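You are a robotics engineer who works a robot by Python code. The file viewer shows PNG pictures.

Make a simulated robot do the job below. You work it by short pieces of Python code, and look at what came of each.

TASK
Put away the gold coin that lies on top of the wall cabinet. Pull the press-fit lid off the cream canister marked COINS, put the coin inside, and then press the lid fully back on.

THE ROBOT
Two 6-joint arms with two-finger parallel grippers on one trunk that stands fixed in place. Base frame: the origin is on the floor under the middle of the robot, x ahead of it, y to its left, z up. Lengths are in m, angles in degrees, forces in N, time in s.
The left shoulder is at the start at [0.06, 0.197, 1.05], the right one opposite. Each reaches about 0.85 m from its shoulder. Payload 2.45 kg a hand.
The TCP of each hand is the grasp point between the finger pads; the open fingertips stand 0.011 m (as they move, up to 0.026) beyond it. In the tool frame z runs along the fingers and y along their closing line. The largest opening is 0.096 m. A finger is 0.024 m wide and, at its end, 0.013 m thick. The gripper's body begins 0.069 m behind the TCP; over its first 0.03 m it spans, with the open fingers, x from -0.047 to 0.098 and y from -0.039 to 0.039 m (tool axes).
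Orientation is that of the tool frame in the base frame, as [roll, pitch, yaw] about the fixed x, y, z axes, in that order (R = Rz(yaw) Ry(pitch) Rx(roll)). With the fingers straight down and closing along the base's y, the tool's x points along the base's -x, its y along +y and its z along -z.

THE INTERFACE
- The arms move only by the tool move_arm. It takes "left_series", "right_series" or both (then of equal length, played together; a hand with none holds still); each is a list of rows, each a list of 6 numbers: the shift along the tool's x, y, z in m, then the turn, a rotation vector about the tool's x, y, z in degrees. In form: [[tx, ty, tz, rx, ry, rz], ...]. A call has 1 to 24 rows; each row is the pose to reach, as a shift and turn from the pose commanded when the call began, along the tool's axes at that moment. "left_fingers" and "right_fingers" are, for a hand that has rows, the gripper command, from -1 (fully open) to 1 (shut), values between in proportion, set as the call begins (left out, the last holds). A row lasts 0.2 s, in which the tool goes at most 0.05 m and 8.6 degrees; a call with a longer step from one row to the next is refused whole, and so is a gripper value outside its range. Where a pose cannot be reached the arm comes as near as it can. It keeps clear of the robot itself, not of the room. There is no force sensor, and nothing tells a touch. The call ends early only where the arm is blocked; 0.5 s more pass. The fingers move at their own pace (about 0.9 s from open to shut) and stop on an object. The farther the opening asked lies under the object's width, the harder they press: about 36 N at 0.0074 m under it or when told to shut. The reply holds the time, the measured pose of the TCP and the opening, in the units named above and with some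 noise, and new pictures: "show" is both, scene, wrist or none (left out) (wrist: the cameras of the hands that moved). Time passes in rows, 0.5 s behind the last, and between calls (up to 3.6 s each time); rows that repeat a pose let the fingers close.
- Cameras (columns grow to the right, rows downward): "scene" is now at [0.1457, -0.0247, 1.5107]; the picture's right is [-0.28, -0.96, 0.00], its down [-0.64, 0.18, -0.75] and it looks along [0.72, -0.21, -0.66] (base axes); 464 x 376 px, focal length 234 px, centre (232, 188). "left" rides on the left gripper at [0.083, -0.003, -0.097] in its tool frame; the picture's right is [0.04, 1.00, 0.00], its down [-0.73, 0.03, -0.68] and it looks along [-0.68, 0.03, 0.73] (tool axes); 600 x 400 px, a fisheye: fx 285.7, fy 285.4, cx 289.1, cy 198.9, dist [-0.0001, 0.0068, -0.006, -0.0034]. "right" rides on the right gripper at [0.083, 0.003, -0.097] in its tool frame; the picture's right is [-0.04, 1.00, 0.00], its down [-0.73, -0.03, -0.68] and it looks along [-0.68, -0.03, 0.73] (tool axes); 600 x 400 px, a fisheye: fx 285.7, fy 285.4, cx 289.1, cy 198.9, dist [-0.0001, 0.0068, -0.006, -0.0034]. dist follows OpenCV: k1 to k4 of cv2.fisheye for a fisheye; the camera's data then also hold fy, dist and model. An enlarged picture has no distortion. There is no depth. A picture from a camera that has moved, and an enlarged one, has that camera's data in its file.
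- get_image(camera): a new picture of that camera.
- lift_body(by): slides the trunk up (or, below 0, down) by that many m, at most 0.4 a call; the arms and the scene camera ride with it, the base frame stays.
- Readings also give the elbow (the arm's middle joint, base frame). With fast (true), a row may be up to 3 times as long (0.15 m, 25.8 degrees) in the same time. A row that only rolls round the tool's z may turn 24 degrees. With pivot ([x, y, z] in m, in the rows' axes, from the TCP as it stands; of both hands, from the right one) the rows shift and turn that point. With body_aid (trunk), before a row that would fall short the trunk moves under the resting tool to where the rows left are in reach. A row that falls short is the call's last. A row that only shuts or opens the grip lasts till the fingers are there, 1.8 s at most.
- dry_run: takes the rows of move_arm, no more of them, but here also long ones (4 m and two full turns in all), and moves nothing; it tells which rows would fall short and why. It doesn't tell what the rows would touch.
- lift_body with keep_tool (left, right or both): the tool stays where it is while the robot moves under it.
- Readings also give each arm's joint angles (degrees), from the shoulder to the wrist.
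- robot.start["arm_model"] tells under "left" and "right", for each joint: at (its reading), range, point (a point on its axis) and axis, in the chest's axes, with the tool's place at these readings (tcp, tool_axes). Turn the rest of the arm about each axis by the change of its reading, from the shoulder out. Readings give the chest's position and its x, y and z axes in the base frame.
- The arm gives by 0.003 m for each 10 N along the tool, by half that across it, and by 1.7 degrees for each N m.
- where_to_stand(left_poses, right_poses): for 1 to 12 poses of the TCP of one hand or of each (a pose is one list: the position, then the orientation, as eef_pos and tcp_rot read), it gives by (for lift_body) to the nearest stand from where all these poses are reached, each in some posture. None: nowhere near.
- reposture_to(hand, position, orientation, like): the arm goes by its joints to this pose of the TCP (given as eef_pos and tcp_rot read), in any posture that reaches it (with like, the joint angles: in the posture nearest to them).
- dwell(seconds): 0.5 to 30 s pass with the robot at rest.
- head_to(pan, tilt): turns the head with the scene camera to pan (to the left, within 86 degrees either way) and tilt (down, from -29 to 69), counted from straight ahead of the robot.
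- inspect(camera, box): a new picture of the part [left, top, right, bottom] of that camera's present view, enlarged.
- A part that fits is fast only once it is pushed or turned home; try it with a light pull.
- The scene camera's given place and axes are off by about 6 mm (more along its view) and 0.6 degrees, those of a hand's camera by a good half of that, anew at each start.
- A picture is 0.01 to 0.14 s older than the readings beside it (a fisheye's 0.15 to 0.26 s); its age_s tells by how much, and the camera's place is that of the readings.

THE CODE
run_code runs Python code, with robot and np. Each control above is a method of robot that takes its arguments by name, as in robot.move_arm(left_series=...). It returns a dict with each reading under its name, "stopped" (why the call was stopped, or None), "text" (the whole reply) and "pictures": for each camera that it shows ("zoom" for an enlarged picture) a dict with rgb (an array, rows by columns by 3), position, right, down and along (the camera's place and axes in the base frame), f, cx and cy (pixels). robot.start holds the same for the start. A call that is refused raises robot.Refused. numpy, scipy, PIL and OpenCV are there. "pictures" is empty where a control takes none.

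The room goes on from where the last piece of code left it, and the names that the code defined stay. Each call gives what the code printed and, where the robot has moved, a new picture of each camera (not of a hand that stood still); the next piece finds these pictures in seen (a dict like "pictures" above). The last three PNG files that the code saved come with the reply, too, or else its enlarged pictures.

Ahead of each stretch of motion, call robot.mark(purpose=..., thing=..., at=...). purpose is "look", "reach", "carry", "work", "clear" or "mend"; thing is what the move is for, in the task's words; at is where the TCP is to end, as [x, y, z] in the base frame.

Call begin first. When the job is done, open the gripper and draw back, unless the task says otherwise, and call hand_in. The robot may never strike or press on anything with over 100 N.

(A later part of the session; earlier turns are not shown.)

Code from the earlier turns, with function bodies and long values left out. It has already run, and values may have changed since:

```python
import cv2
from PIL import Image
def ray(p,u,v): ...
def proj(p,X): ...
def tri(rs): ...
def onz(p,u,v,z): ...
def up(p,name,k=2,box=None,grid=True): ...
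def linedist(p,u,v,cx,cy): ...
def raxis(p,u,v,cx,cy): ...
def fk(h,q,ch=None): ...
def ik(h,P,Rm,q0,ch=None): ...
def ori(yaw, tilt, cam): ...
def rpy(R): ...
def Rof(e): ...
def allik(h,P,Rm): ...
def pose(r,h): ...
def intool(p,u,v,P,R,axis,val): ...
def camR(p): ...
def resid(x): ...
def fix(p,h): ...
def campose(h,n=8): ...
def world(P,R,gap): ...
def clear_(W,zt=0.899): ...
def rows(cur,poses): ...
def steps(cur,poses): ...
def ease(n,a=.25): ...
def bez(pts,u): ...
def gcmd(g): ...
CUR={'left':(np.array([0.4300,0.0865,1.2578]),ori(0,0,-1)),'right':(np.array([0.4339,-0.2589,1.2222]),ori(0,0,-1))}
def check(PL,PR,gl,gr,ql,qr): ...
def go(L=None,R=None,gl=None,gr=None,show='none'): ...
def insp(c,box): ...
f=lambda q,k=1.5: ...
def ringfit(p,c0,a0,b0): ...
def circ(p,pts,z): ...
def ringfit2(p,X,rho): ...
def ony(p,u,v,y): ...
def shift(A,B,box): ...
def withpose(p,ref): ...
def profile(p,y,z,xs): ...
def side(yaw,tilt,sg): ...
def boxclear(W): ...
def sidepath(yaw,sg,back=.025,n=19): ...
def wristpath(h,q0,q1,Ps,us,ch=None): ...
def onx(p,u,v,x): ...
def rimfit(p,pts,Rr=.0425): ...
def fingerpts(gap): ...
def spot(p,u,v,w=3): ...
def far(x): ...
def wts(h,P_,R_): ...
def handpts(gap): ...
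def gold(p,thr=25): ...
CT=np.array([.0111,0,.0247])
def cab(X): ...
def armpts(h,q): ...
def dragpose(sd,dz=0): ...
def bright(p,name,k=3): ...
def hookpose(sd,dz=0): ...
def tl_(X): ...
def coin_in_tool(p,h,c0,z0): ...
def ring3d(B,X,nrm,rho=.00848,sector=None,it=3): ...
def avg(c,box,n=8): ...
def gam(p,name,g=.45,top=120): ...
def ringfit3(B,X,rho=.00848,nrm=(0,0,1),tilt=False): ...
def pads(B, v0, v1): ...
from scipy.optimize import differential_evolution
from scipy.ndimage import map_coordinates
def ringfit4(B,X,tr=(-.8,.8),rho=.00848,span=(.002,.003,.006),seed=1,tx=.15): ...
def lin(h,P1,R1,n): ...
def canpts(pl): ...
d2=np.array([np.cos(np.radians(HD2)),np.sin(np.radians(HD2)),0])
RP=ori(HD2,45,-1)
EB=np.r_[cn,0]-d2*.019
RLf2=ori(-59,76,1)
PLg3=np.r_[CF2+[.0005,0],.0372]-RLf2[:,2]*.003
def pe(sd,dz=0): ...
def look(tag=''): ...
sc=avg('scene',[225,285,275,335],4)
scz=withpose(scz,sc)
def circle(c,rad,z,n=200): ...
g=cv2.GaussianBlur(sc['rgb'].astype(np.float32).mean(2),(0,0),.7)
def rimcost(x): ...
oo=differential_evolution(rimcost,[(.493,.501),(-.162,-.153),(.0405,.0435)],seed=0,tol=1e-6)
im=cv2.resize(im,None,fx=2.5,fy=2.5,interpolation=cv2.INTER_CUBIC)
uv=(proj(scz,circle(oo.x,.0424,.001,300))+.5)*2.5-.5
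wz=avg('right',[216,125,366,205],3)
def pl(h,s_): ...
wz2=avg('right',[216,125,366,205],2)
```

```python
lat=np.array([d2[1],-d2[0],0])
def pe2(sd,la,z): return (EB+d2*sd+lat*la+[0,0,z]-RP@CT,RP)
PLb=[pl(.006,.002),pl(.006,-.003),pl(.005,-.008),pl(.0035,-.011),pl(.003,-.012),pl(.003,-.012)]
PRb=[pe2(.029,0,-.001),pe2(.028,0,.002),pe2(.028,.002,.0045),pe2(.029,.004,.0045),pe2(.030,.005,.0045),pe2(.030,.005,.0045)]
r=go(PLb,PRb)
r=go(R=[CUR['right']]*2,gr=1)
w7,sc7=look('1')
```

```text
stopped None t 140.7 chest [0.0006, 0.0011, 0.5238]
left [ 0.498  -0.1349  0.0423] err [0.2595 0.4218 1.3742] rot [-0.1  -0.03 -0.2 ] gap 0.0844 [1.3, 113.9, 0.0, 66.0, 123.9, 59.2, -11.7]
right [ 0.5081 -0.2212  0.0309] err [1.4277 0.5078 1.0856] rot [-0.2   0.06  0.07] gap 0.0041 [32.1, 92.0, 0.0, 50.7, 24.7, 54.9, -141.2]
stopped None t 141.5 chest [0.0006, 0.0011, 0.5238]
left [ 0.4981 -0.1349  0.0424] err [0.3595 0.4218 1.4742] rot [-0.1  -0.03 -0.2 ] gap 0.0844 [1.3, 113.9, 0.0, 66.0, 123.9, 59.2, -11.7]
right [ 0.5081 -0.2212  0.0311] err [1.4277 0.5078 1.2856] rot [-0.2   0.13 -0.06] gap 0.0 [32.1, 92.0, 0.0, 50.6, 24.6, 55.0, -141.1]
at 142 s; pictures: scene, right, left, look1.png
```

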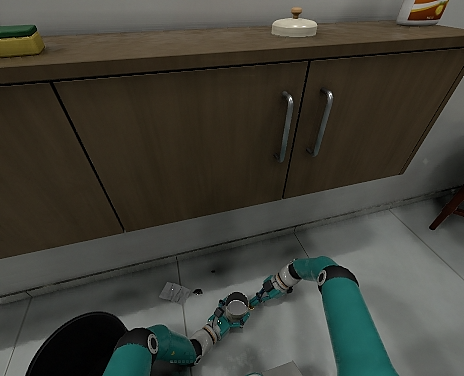

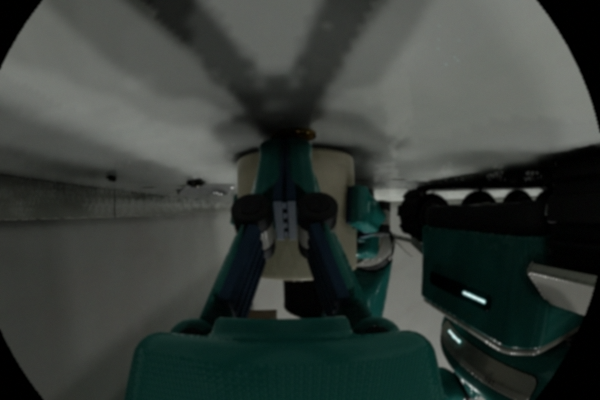

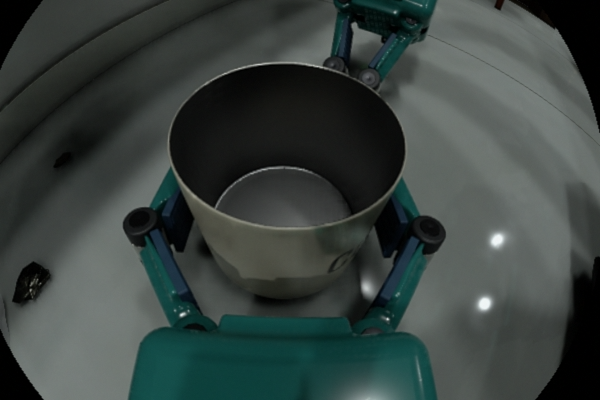

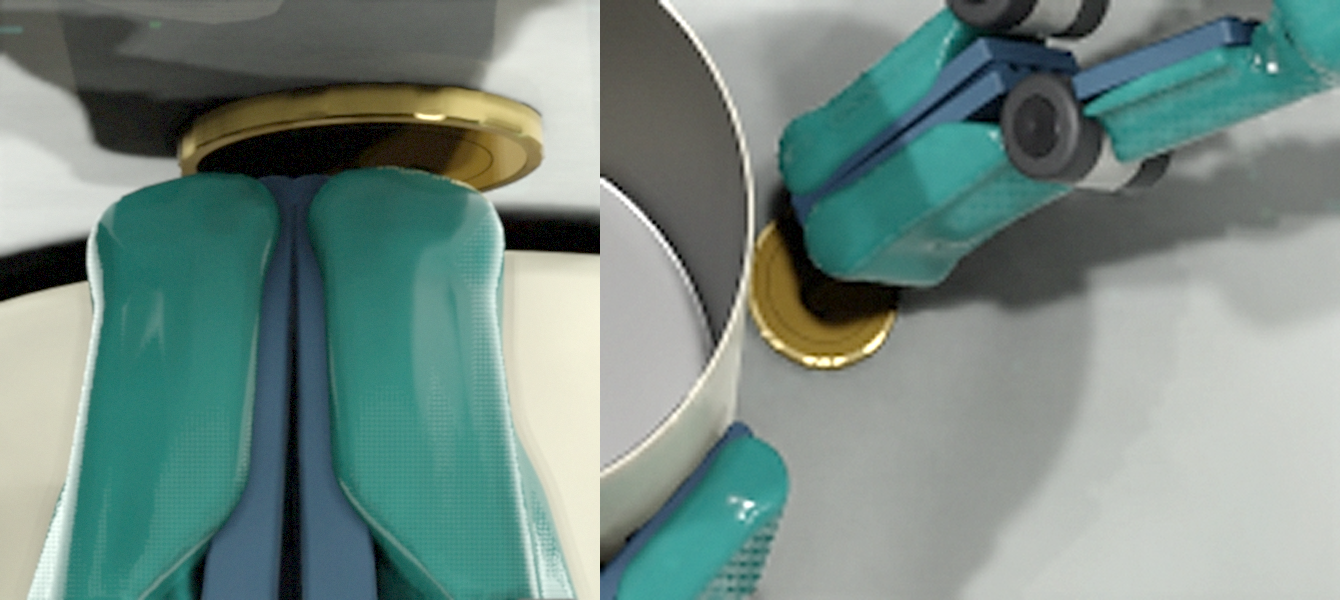

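```python
r=go(R=[pe2(.030,.0053,z) for z in (.0028,.0012,-.0002,-.0002,-.0002)])
w8,sc8=look('1')
```

```text
stopped None t 142.6 chest [0.0006, 0.0011, 0.5238]
left [ 0.4981 -0.1349  0.0424] err [0.3595 0.4218 1.4742] rot [-0.1  -0.03 -0.2 ] gap 0.0844 [1.3, 113.9, 0.0, 66.0, 123.9, 59.2, -11.7]
right [ 0.5072 -0.2227  0.0257] err [ 0.2278 -1.0026  0.5856] rot [-0.2   0.13 -0.06] gap 0.0 [32.3, 93.3, 0.0, 48.7, 24.4, 55.7, -140.9]
at 143 s; pictures: scene, right, look1.png
```

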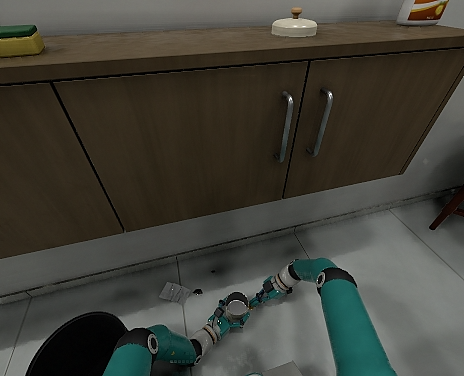

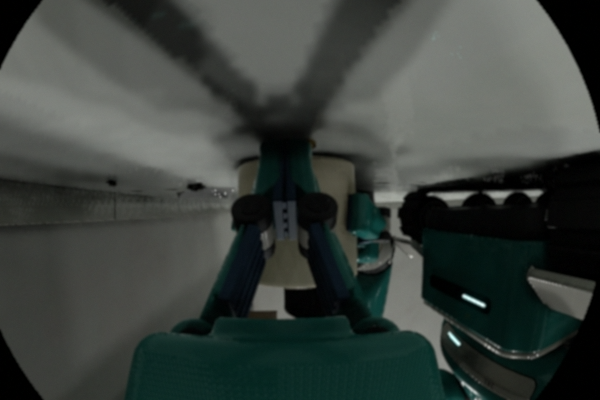

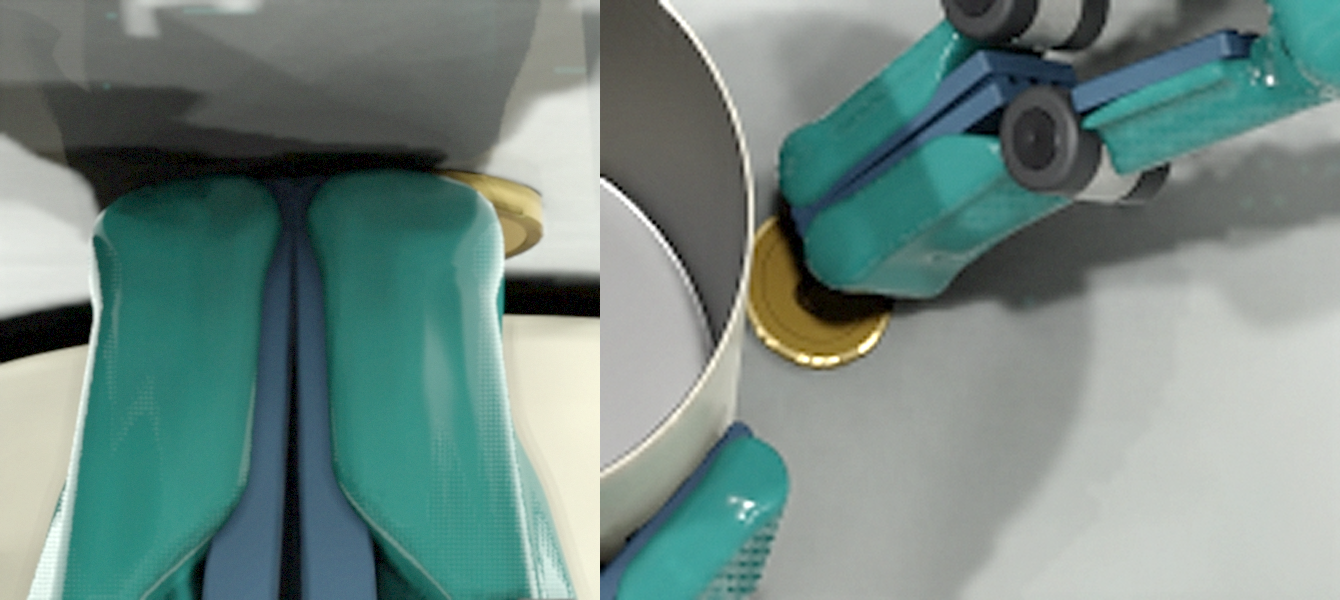

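```python
import inspect as _i
print(CUR)
print(EB,d2,lat,CT)
look('1')
```

```text
{'left': (array([ 0.4977, -0.1353,  0.0409]), array([[ 0.1246, -0.8572,  0.4997],
       [-0.2074, -0.515 , -0.8317],
       [ 0.9703,  0.    , -0.2419]])), 'right': (array([ 0.507 , -0.2217,  0.0251]), array([[ 0.0247, -0.9994, -0.0247],
       [-0.7067, -0.0349,  0.7067],
       [-0.7071,  0.    , -0.7071]]))}
[ 0.5024 -0.2423  0.    ] [-0.0349  0.9994  0.    ] [0.9994 0.0349 0.    ] [0.0111 0.     0.0247]
at 143 s; pictures: look1.png
```

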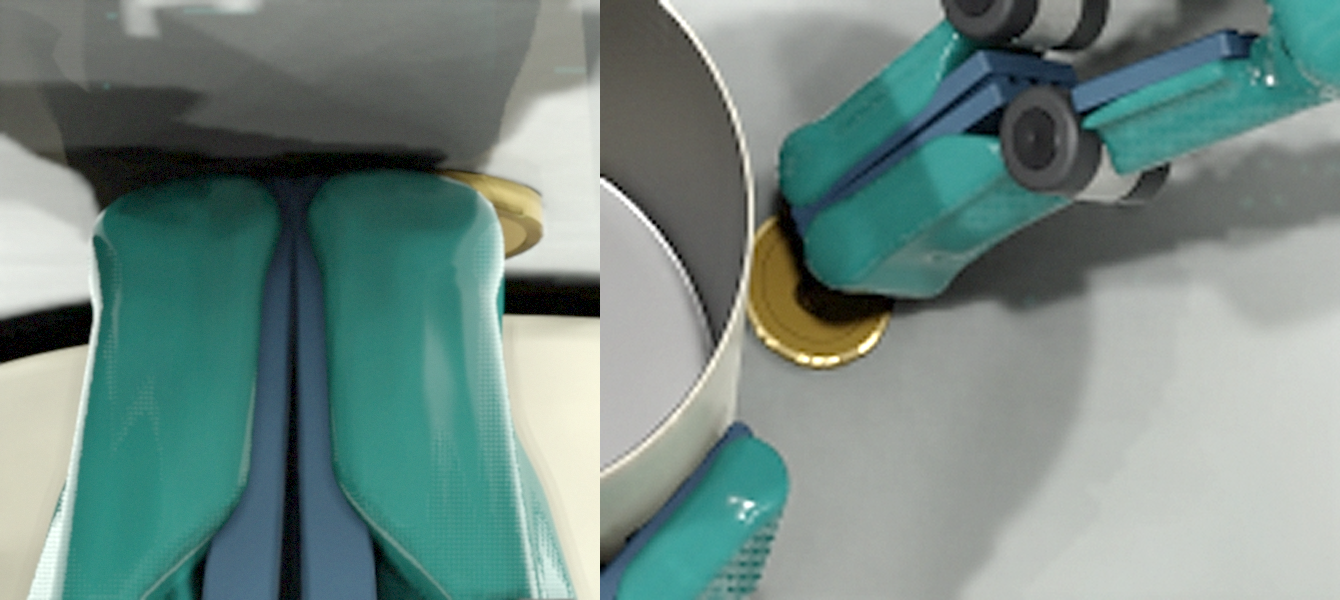

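```python
from PIL import Image
ps=[robot.get_image(camera=c)['pictures'][c] for c in ('scene','left','right')]
for c,p in zip(('scene','left','right'),ps):
    Image.fromarray(p['rgb']).resize((p['rgb'].shape[1]*2,p['rgb'].shape[0]*2),Image.LANCZOS).save(c+'_full.png')
    print(c,p['position'],p['along'])
```

```text
scene [ 0.1457 -0.0247  0.9859] [ 0.7192 -0.2092 -0.6625]
left [ 0.4623 -0.0703  0.1458] [ 0.2581 -0.4865 -0.8347]
right [ 0.5092 -0.3494  0.0369] [-0.0076  0.999  -0.0437]
at 143 s; pictures: scene_full.png, left_full.png, right_full.png
```

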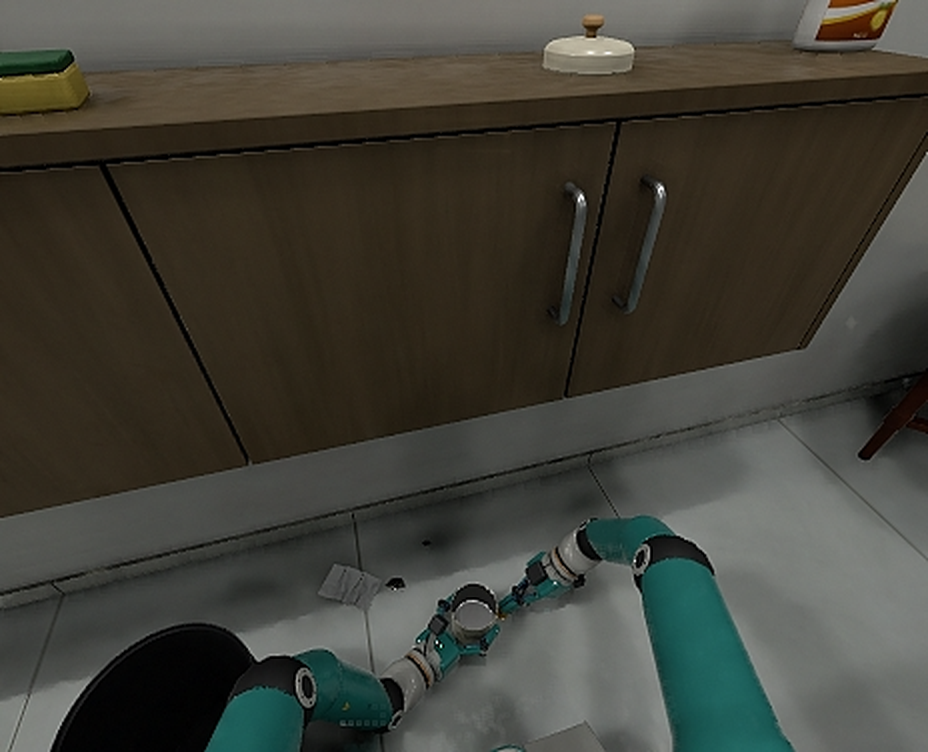

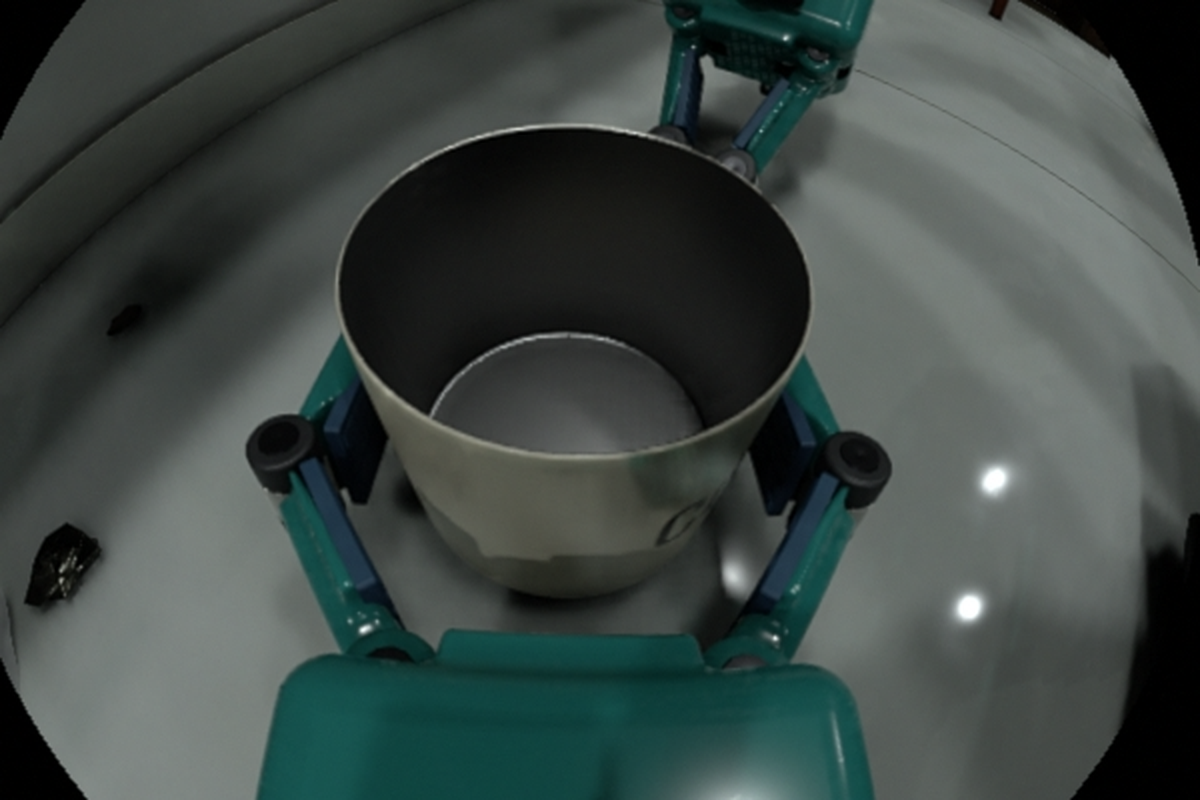

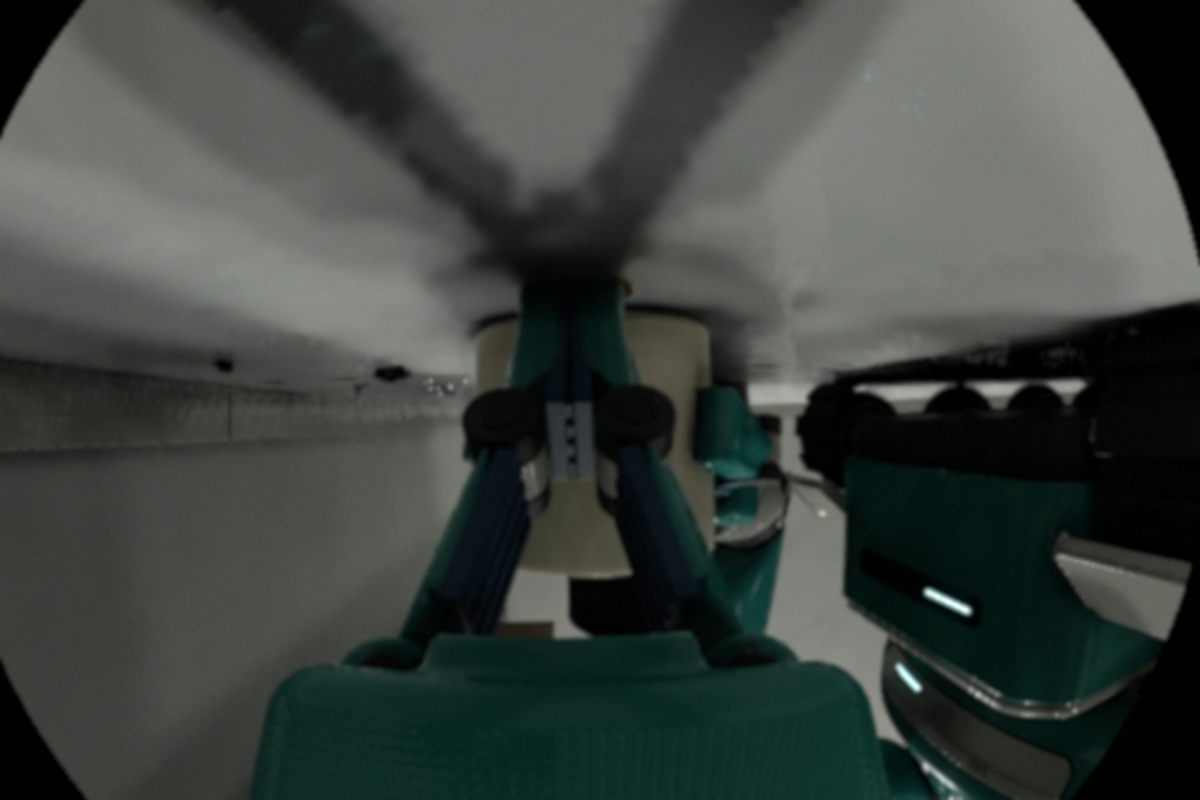

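```python
robot.mark(purpose='mend',thing='gold coin',at=pe2(.032,.0053,.0003)[0].tolist())
def strip(ws,name):
    ims=[]
    for w,sc in ws:
        a_=(np.clip(w['rgb'].astype(float)/130,0,1)**.6*255).astype(np.uint8);b_=(np.clip(sc['rgb'].astype(float)/160,0,1)**.7*255).astype(np.uint8)
        ims.append(np.concatenate([cv2.resize(a_,(480,480)),cv2.resize(b_,(480,480))],0))
    Image.fromarray(np.concatenate(ims,1)).save(name)
def lk(): return insp('right',[266,130,326,190]),insp('scene',[246,296,268,318])
la=.0053
W=[]
r=go(R=[pe2(.0298,la,.002),pe2(.0305,la,.0042),pe2(.0338,la,.0042),pe2(.0338,la,.003),pe2(.0338,la,.0015),pe2(.0338,la,.0003),pe2(.0338,la,.0003)])
W.append(lk())
r=go(R=[pe2(.0338-.0005*k,la,.0003) for k in (1,2,3,4)]+[pe2(.0318,la,.0003)])
W.append(lk())
strip(W,'s1.png')
```

```text
stopped None t 144.3 chest [0.0006, 0.0011, 0.5238]
left [ 0.4981 -0.1349  0.0424] err [0.3595 0.4218 1.4742] rot [-0.1  -0.03 -0.2 ] gap 0.0844 [1.3, 113.9, 0.0, 65.9, 123.9, 59.2, -11.7]
right [ 0.5069 -0.2175  0.0279] err [0.0605 0.3997 2.2856] rot [-0.1   0.14 -0.06] gap 0.0 [32.0, 92.8, 0.0, 50.0, 24.7, 54.9, -141.1]
stopped None t 145.4 chest [0.0005, 0.0011, 0.5238]
left [ 0.4981 -0.1349  0.0424] err [0.3595 0.4218 1.4742] rot [-0.1  -0.03 -0.2 ] gap 0.0844 [1.3, 113.9, 0.0, 65.9, 123.9, 59.2, -11.7]
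right [ 0.5073 -0.2204  0.0276] err [ 0.3907 -0.5015  1.9856] rot [-0.11  0.28 -0.02] gap 0.0 [32.1, 93.0, 0.0, 49.3, 24.6, 55.5, -140.9]
at 145 s; pictures: scene, s1.png
```

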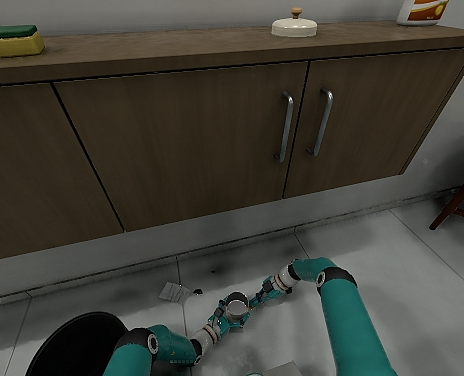

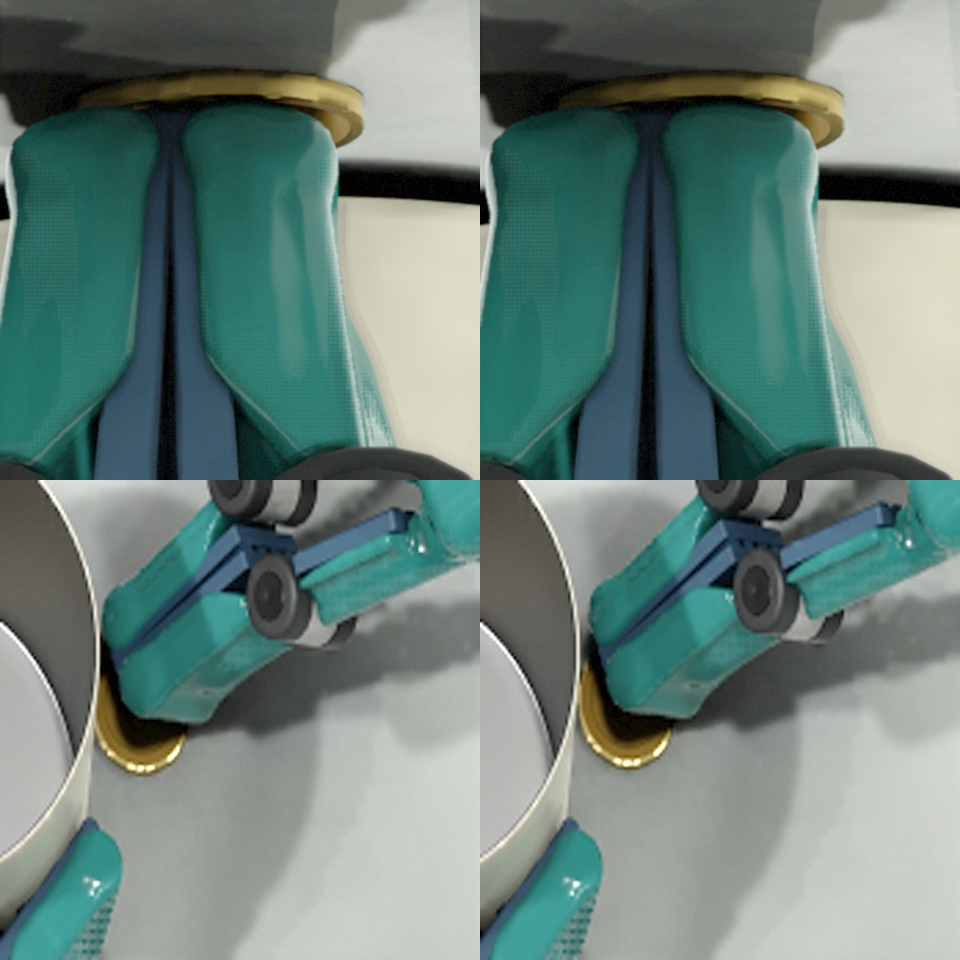

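```python
print(W[0][1]['rgb'].shape,W[0][0]['rgb'].shape)
def shift(a,b,box):
    x0,y0,x1,y1=box;A=a[y0:y1,x0:x1].astype(np.float32).mean(2);B_=b.astype(np.float32).mean(2)
    M=np.array([[1,0,x0],[0,1,y0]],np.float32)
    cc,M=cv2.findTransformECC(A,B_,M,cv2.MOTION_TRANSLATION,(3,200,1e-6),None,5)
    return (M[:,2]-[x0,y0]).round(2),round(cc,3)
s0,s1=W[0][1]['rgb'],W[1][1]['rgb']
k=s0.shape[0]/480
print('mm/px',23.75/(145*s0.shape[0]/600))
print('coin',shift(s0,s1,[int(v*k) for v in (105,248,180,305)]))
print('finger',shift(s0,s1,[int(v*k) for v in (130,80,330,200)]))
w0,w1=W[0][0]['rgb'],W[1][0]['rgb'];k2=w0.shape[0]/480
print('coin w',shift(w0,w1,[int(v*k2) for v in (120,55,375,100)]))
print('can w',shift(w0,w1,[int(v*k2) for v in (350,160,470,230)]))
print('fing w',shift(w0,w1,[int(v*k2) for v in (60,150,300,400)]))
a=avg('right',[280,132,312,156],6);gam(a,'a.png',.6,130)
b=avg('scene',[248,302,260,314],6);b['rgb']=cv2.resize(b['rgb'],None,fx=2,fy=2,interpolation=cv2.INTER_CUBIC);gam(b,'b.png',.6,160)
```

```text
(376, 464, 3) (600, 600, 3)
mm/px 0.2613719735876743
coin (array([ 5.2 , -4.62]), 0.93)
finger (array([ 6.17, -3.97]), 0.982)
coin w (array([-0.26,  1.2 ]), 0.999)
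can w (array([4.81, 4.44]), 0.998)
fing w (array([-0.02, -0.05]), 0.998)
at 145 s; pictures: a.png, b.png
```

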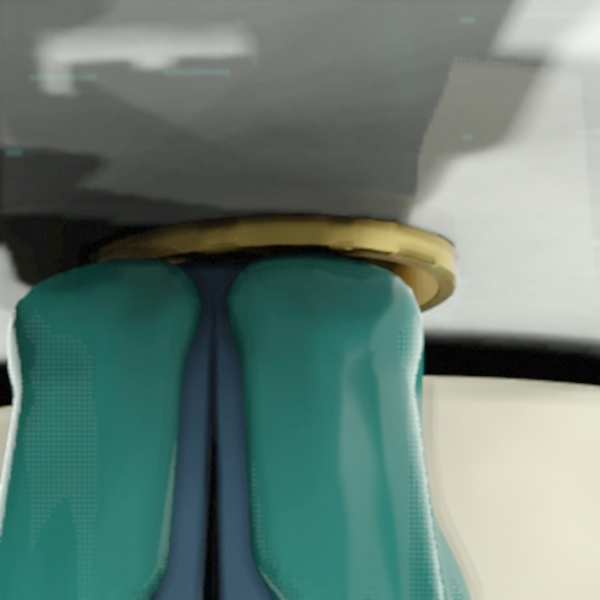

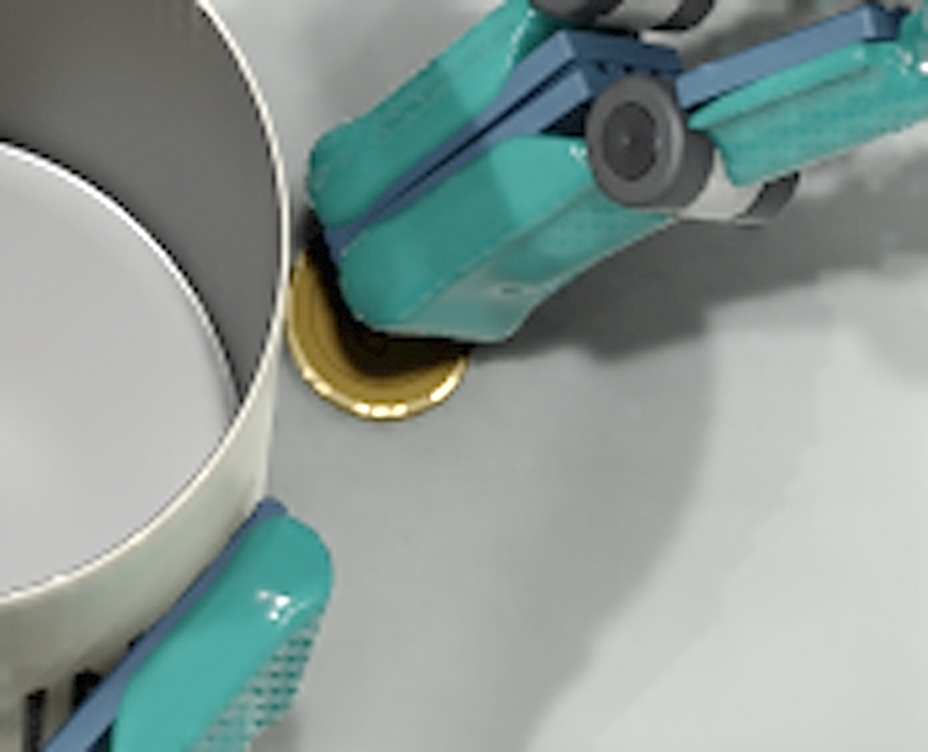

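```python
W=[lk()]
s=.0305
r=go(R=[pe2(.0318,la,.002),pe2(.0318,la,.0035),pe2(s,la,.0035),pe2(s,la,.0025),pe2(s,la,.0013),pe2(s,la,.0003),pe2(s,la,.0003)])
W.append(lk())
r=go(R=[pe2(s-.0005*k,la,.0003) for k in (1,2,3,4)]+[pe2(s-.002,la,.0003)])
W.append(lk())
strip(W,'s1.png')
def rep(W):
    for i in range(1,len(W)):
        s0,s1=W[i-1][1]['rgb'],W[i][1]['rgb'];k=s0.shape[0]/480
        try: print('coin',shift(s0,s1,[int(v*k) for v in (110,250,190,305)]),'finger',shift(s0,s1,[int(v*k) for v in (140,80,330,200)]))
        except Exception as e: print('reg fail')
rep(W)
```

```text
stopped None t 146.9 chest [0.0006, 0.0011, 0.5238]
left [ 0.4981 -0.1349  0.0424] err [0.3595 0.4218 1.4742] rot [-0.  -0.  -0.1] gap 0.0844 [1.3, 113.9, 0.0, 66.0, 123.9, 59.2, -11.7]
right [ 0.5077 -0.2217  0.0278] err [ 0.7453 -0.5023  2.1856] rot [-0.2   0.13  0.04] gap 0.0 [32.3, 93.0, 0.0, 49.1, 24.4, 55.5, -141.0]
stopped None t 148.1 chest [0.0006, 0.0011, 0.5238]
left [ 0.4981 -0.1349  0.0423] err [0.3595 0.4218 1.3742] rot [-0.  -0.  -0.1] gap 0.0844 [1.3, 113.9, 0.0, 66.0, 123.9, 59.2, -11.7]
right [ 0.507  -0.2239  0.0264] err [-0.0245 -0.7035  0.7856] rot [-0.2   0.13  0.04] gap 0.0 [32.5, 92.9, 0.0, 49.1, 24.3, 55.6, -141.1]
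coin (array([-3.99, -1.89]), 0.916) finger (array([ 6.83, -0.25]), 0.988)
coin (array([-0.71,  0.44]), 0.975) finger (array([7.35, 1.46]), 0.986)
at 148 s; pictures: scene, right, s1.png
```

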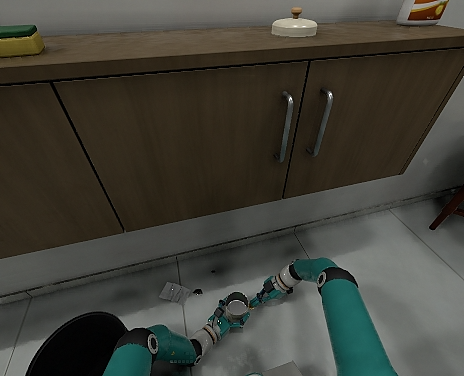

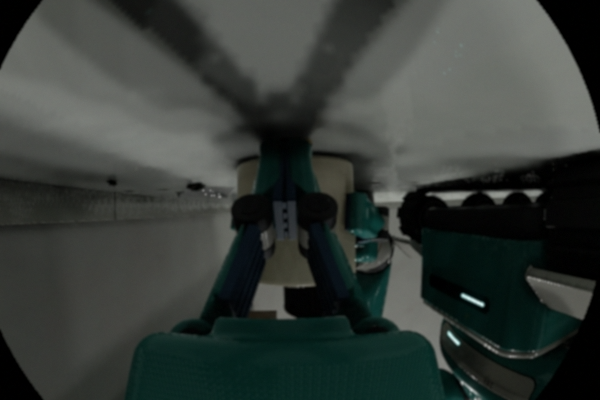

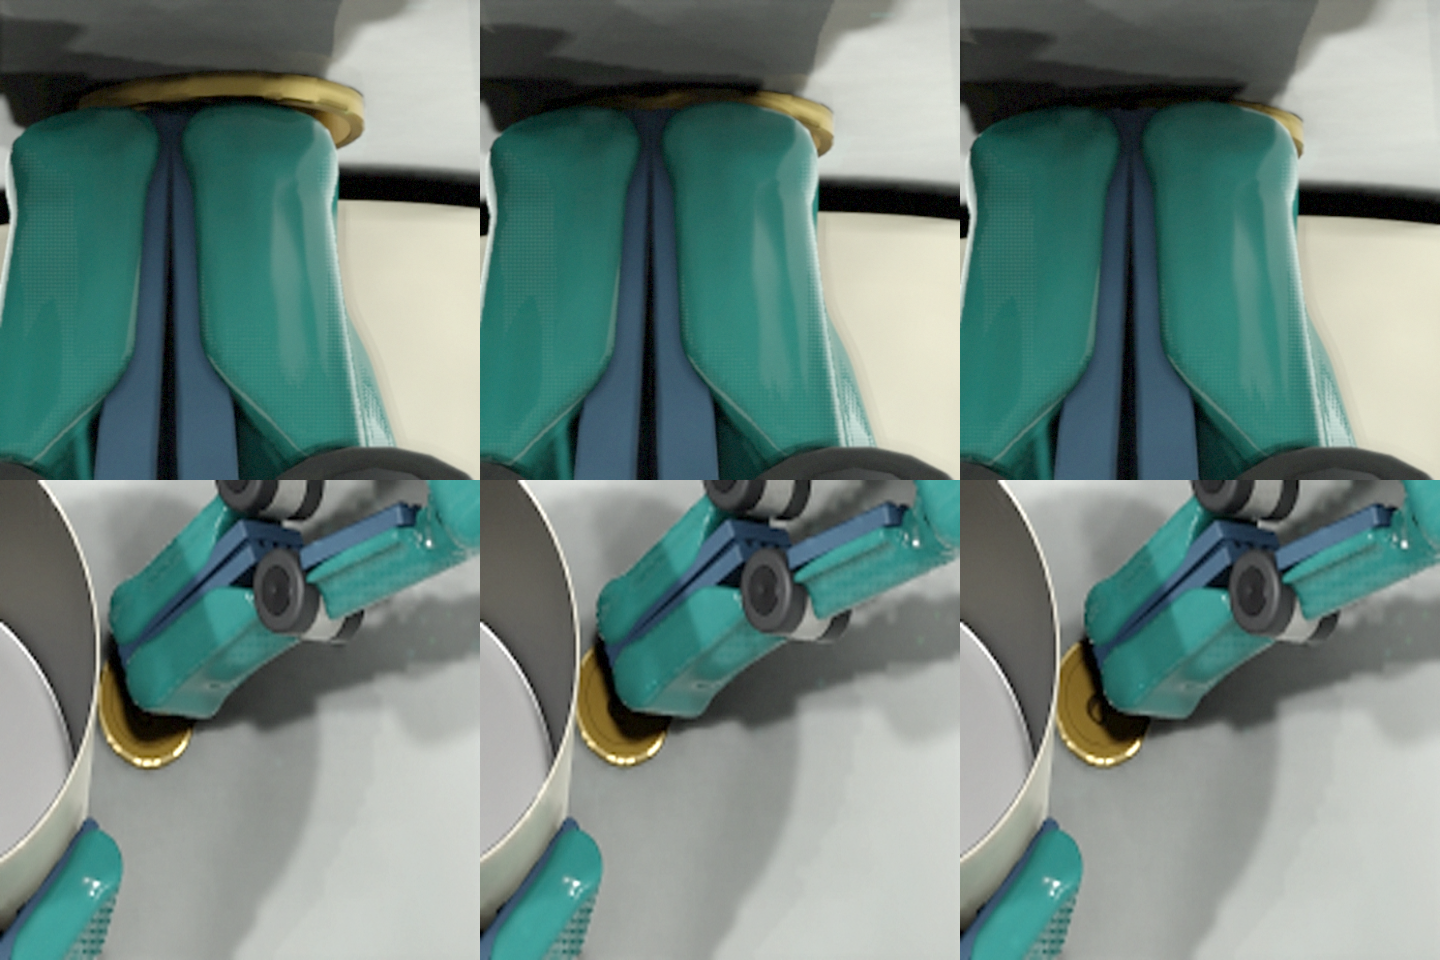

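```python
sc=avg('scene',[220,286,268,326],6)
gam(sc,'a.png',.7,200)
print(sc['rgb'].shape)
w=avg('right',[266,130,326,190],4);g=w['rgb']
print(g[160,420],g[150,415],g[300,500],g[100,500],g[300,330],g[170,424])
print(W[0][0]['rgb'][150,440],W[0][0]['rgb'][110,300],W[0][0]['rgb'][160,425])
big=cv2.resize(sc['rgb'],None,fx=2.5,fy=2.5,interpolation=cv2.INTER_CUBIC);gam({'rgb':big},'a.png',.7,200)
```

```text
(376, 464, 3)
[89.75 80.75 48.5 ] [76.5 67.5 33.5] [101.25  99.5   84.  ] [100.25 102.25  96.25] [ 8.5  40.   34.75] [94.5  86.75 58.5 ]
[47 37 17] [28 21  6] [60 48 21]
at 148 s; pictures: a.png
```

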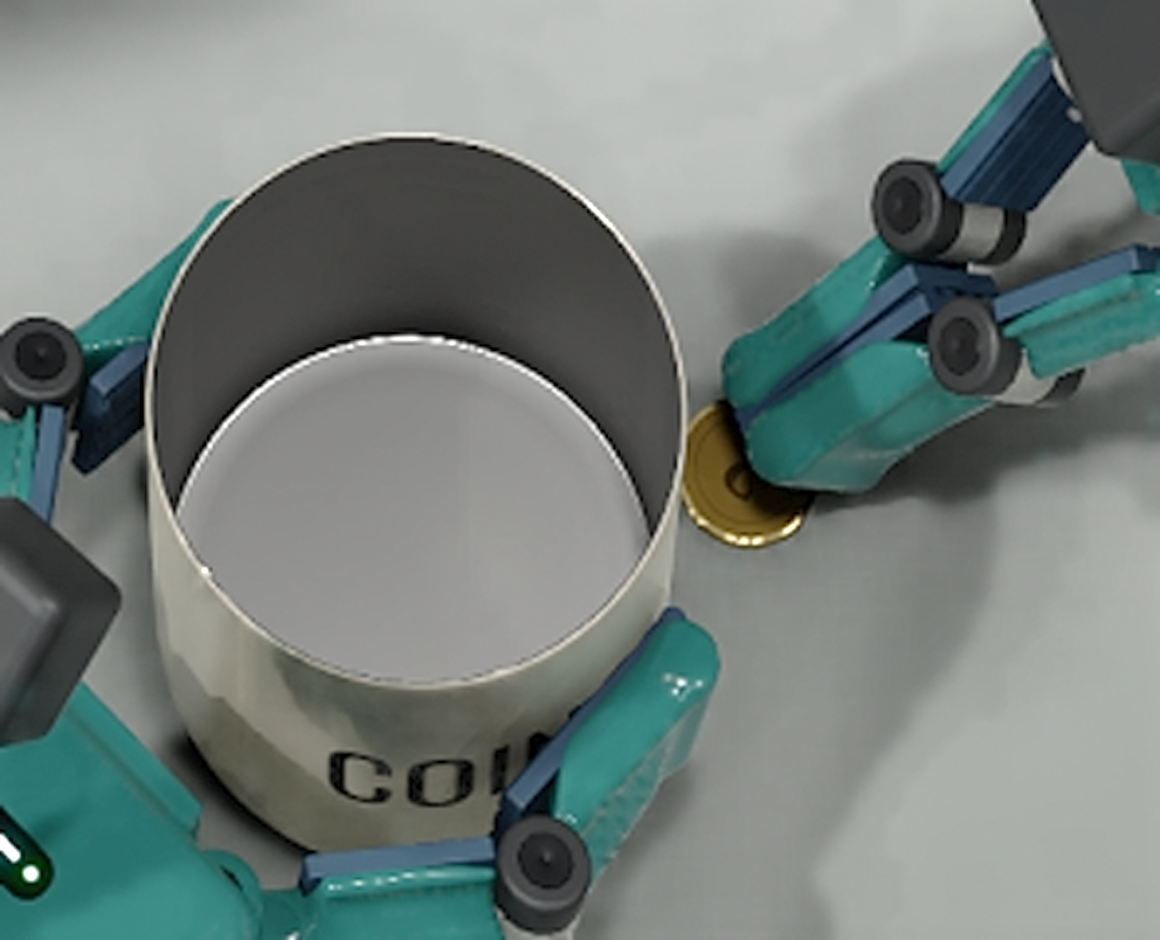

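```python
from scipy.optimize import least_squares
def circ(p,pts,z):
    X=np.array([onz(p,u/2.5,v/2.5,z)[:2] for u,v in pts])
    o=least_squares(lambda x:np.hypot(*(X-x[:2]).T)-x[2],np.r_[X.mean(0),.02],x_scale=1e-3);return o.x.round(4),np.abs(o.fun).max().round(4)
rim=[(410,131),(146,400),(688,410),(420,689),(230,201),(600,203),(205,575),(600,615)]
print('rim',circ(sc,rim,.0805))
print('inner floor',circ(sc,[(410,337),(180,508),(648,527),(270,382),(550,390)],.005))
cn=[(682,480),(748,546),(700,524),(800,520),(722,402),(690,430)]
print('coin',circ(sc,cn,.001))
```

```text
rim (array([ 0.4977, -0.147 ,  0.0432]), np.float64(0.0004))
inner floor (array([ 0.4973, -0.1469,  0.0415]), np.float64(0.0005))
coin (array([ 0.501 , -0.2088,  0.0119]), np.float64(0.0005))
at 148 s; pictures: none, as the robot has not moved
```

```python
def goldy(w):
    g=cv2.GaussianBlur(w['rgb'].astype(np.float32),(0,0),2)
    m=(g[...,2]<.66*g[...,0])&(g[...,0]>14)&(g[...,1]<g[...,0]);m[:,:380]=False
    n,lab,st,ce=cv2.connectedComponentsWithStats(m.astype(np.uint8))
    if n<2: return None
    ok=[i for i in range(1,n) if st[i,4]>60]
    if not ok: return None
    return int(min(st[i,1] for i in ok)),int(max(st[i,1]+st[i,3] for i in ok)),int(max(st[i,0]+st[i,2] for i in ok))
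print([goldy(w) for w,_ in W])
import io,contextlib
def qgo(**k):
    with contextlib.redirect_stdout(io.StringIO()): r=go(**k)
    if r['stopped']: print('STOPPED',r['stopped'])
    return r
wl=lambda: insp('right',[266,130,326,190])
s=.0332;zp=.0003
robot.mark(purpose='mend',thing='gold coin',at=pe2(.029,la,zp)[0].tolist())
r=qgo(R=[pe2(.0285,la,.002),pe2(.0295,la,.0038),pe2(s,la,.0038),pe2(s,la,.003),pe2(s,la,.0015),pe2(s-.0002,la,.0006),pe2(s-.0006,la,zp),pe2(s-.001,la,zp),pe2(s-.0014,la,zp),pe2(s-.0018,la,zp),pe2(s-.0018,la,zp)])
s-=.0018
WS=[wl()];print(s,goldy(WS[-1]),r['time_s'])
for it in range(5):
    gy=goldy(WS[-1])
    if gy is None or gy[1]>290 or gy[0]>112: break
    r=qgo(R=[pe2(s-.0003*k,la,zp) for k in (1,2,3,4,5,5)]);s-=.0015
    WS.append(wl());print(s,goldy(WS[-1]),r['time_s'])
gy=goldy(WS[-1])
if gy is not None and gy[1]>290:
    s1=-.012+.0444-s-.0005
    r=go(L=[pl(.003,-.012+(s1+.012)*u) for u in (.25,.55,.8,.93)]+[pl(.005,s1),pl(.005,s1)])
    WS.append(wl());print('wall in',s1,goldy(WS[-1]))
def strip2(ws,name,k=400):
    ims=[cv2.resize((np.clip(w['rgb'].astype(float)/130,0,1)**.6*255).astype(np.uint8),(k,k)) for w in ws]
    while len(ims)%4 and len(ims)>4: ims.append(ims[0]*0)
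    Image.fromarray(np.concatenate([np.concatenate(ims[i:i+4],1) for i in range(0,len(ims),4)],0)).save(name)
strip2(WS,'s1.png');look('1')
```

```text
[(93, 184, 454), (115, 192, 440), (131, 192, 427)]
0.0314 (95, 177, 438) 150.4
0.029899999999999996 (95, 177, 438) 151.7
0.028399999999999995 (95, 178, 438) 153.0
0.026899999999999993 (97, 179, 438) 154.3
0.025399999999999992 (95, 177, 438) 155.6
0.02389999999999999 (96, 177, 438) 156.9
at 157 s; pictures: scene, right, s1.png, look1.png
```

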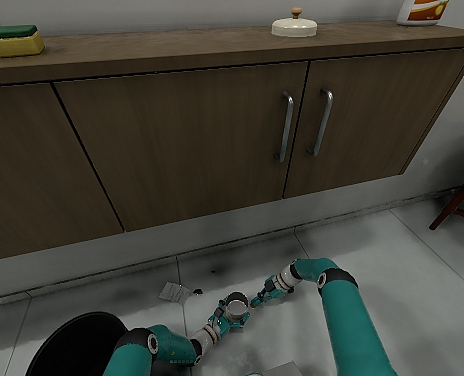

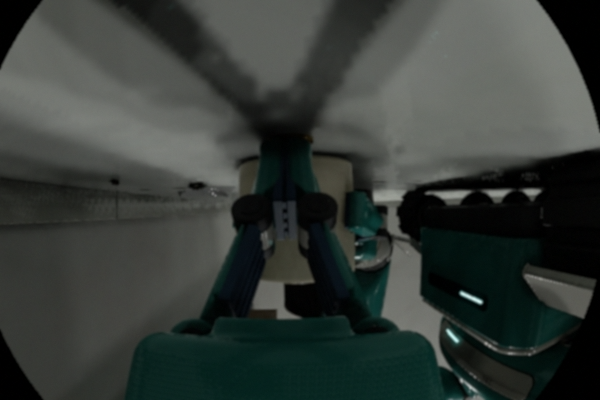

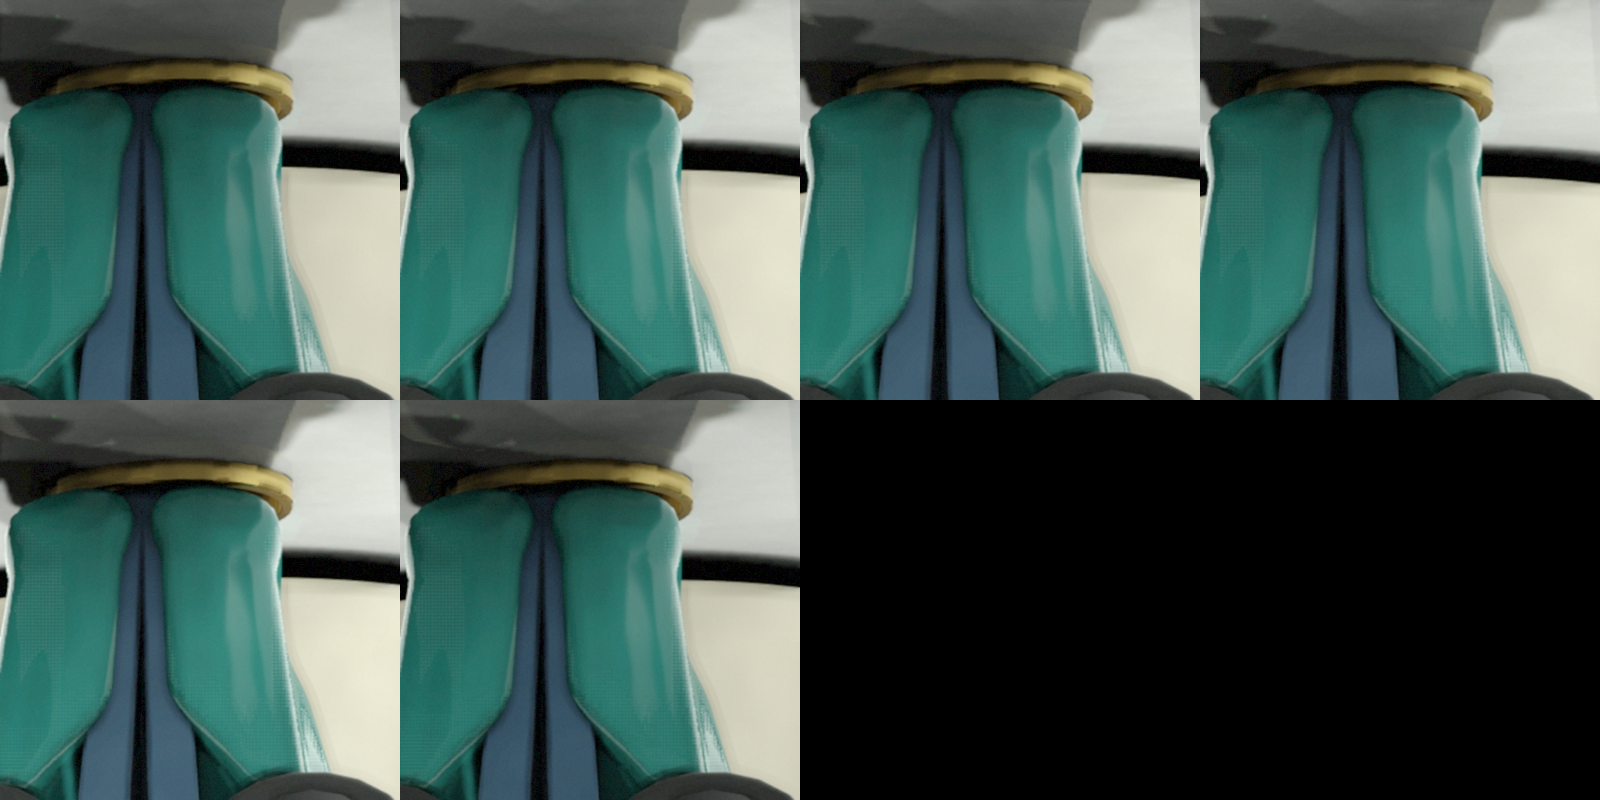

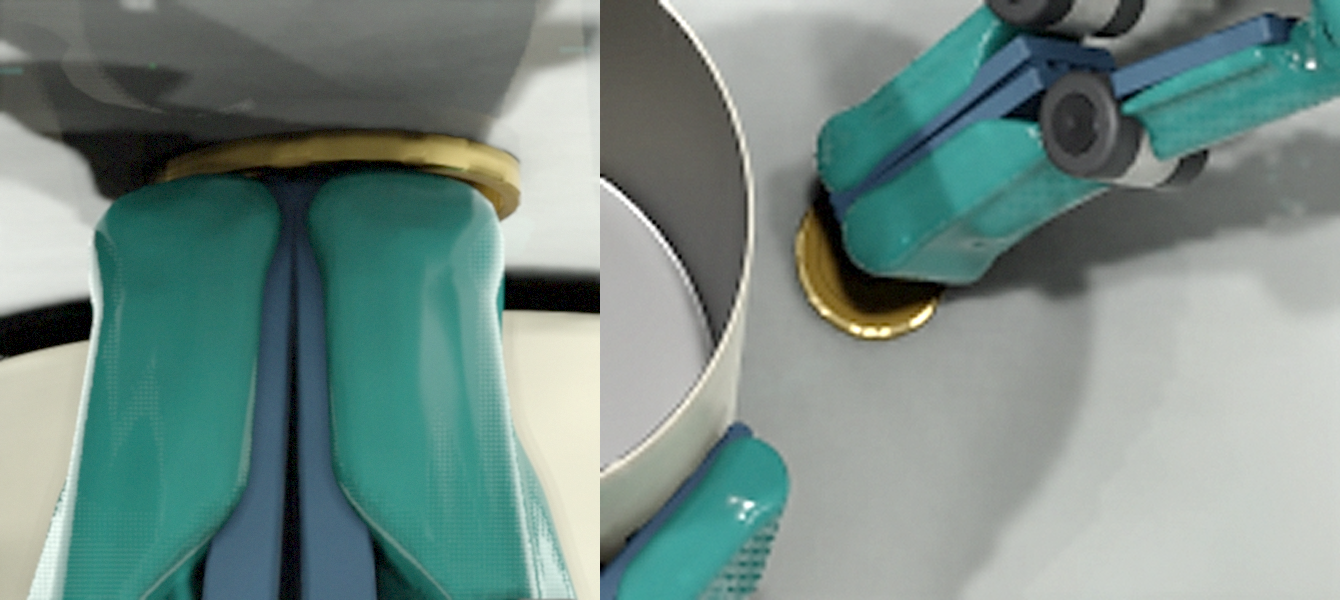

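```python
WS=[wl()];print(s,goldy(WS[-1]))
zp=0.
robot.mark(purpose='mend',thing='gold coin',at=pe2(s-.004,la,zp)[0].tolist())
for it in range(3):
    s2=s-.0004
    r=qgo(R=[pe2(s,la,.0015),pe2(s,la,.0028),pe2(s2,la,.0028),pe2(s2,la,.0018),pe2(s2-.0001,la,.0008),pe2(s2-.0005,la,zp),pe2(s2-.001,la,zp),pe2(s2-.0015,la,zp),pe2(s2-.0018,la,zp),pe2(s2-.0018,la,zp)]);s=s2-.0018
    WS.append(wl());gy=goldy(WS[-1]);print(s,gy,r['time_s'])
    if gy is None or gy[1]>205 or gy[0]>112: break
strip2(WS,'s1.png');look('1')
```

```text
0.02389999999999999 (96, 177, 438)
0.02169999999999999 (96, 179, 440) 159.0
0.01949999999999999 (137, 209, 439) 161.1
at 161 s; pictures: scene, right, s1.png, look1.png
```

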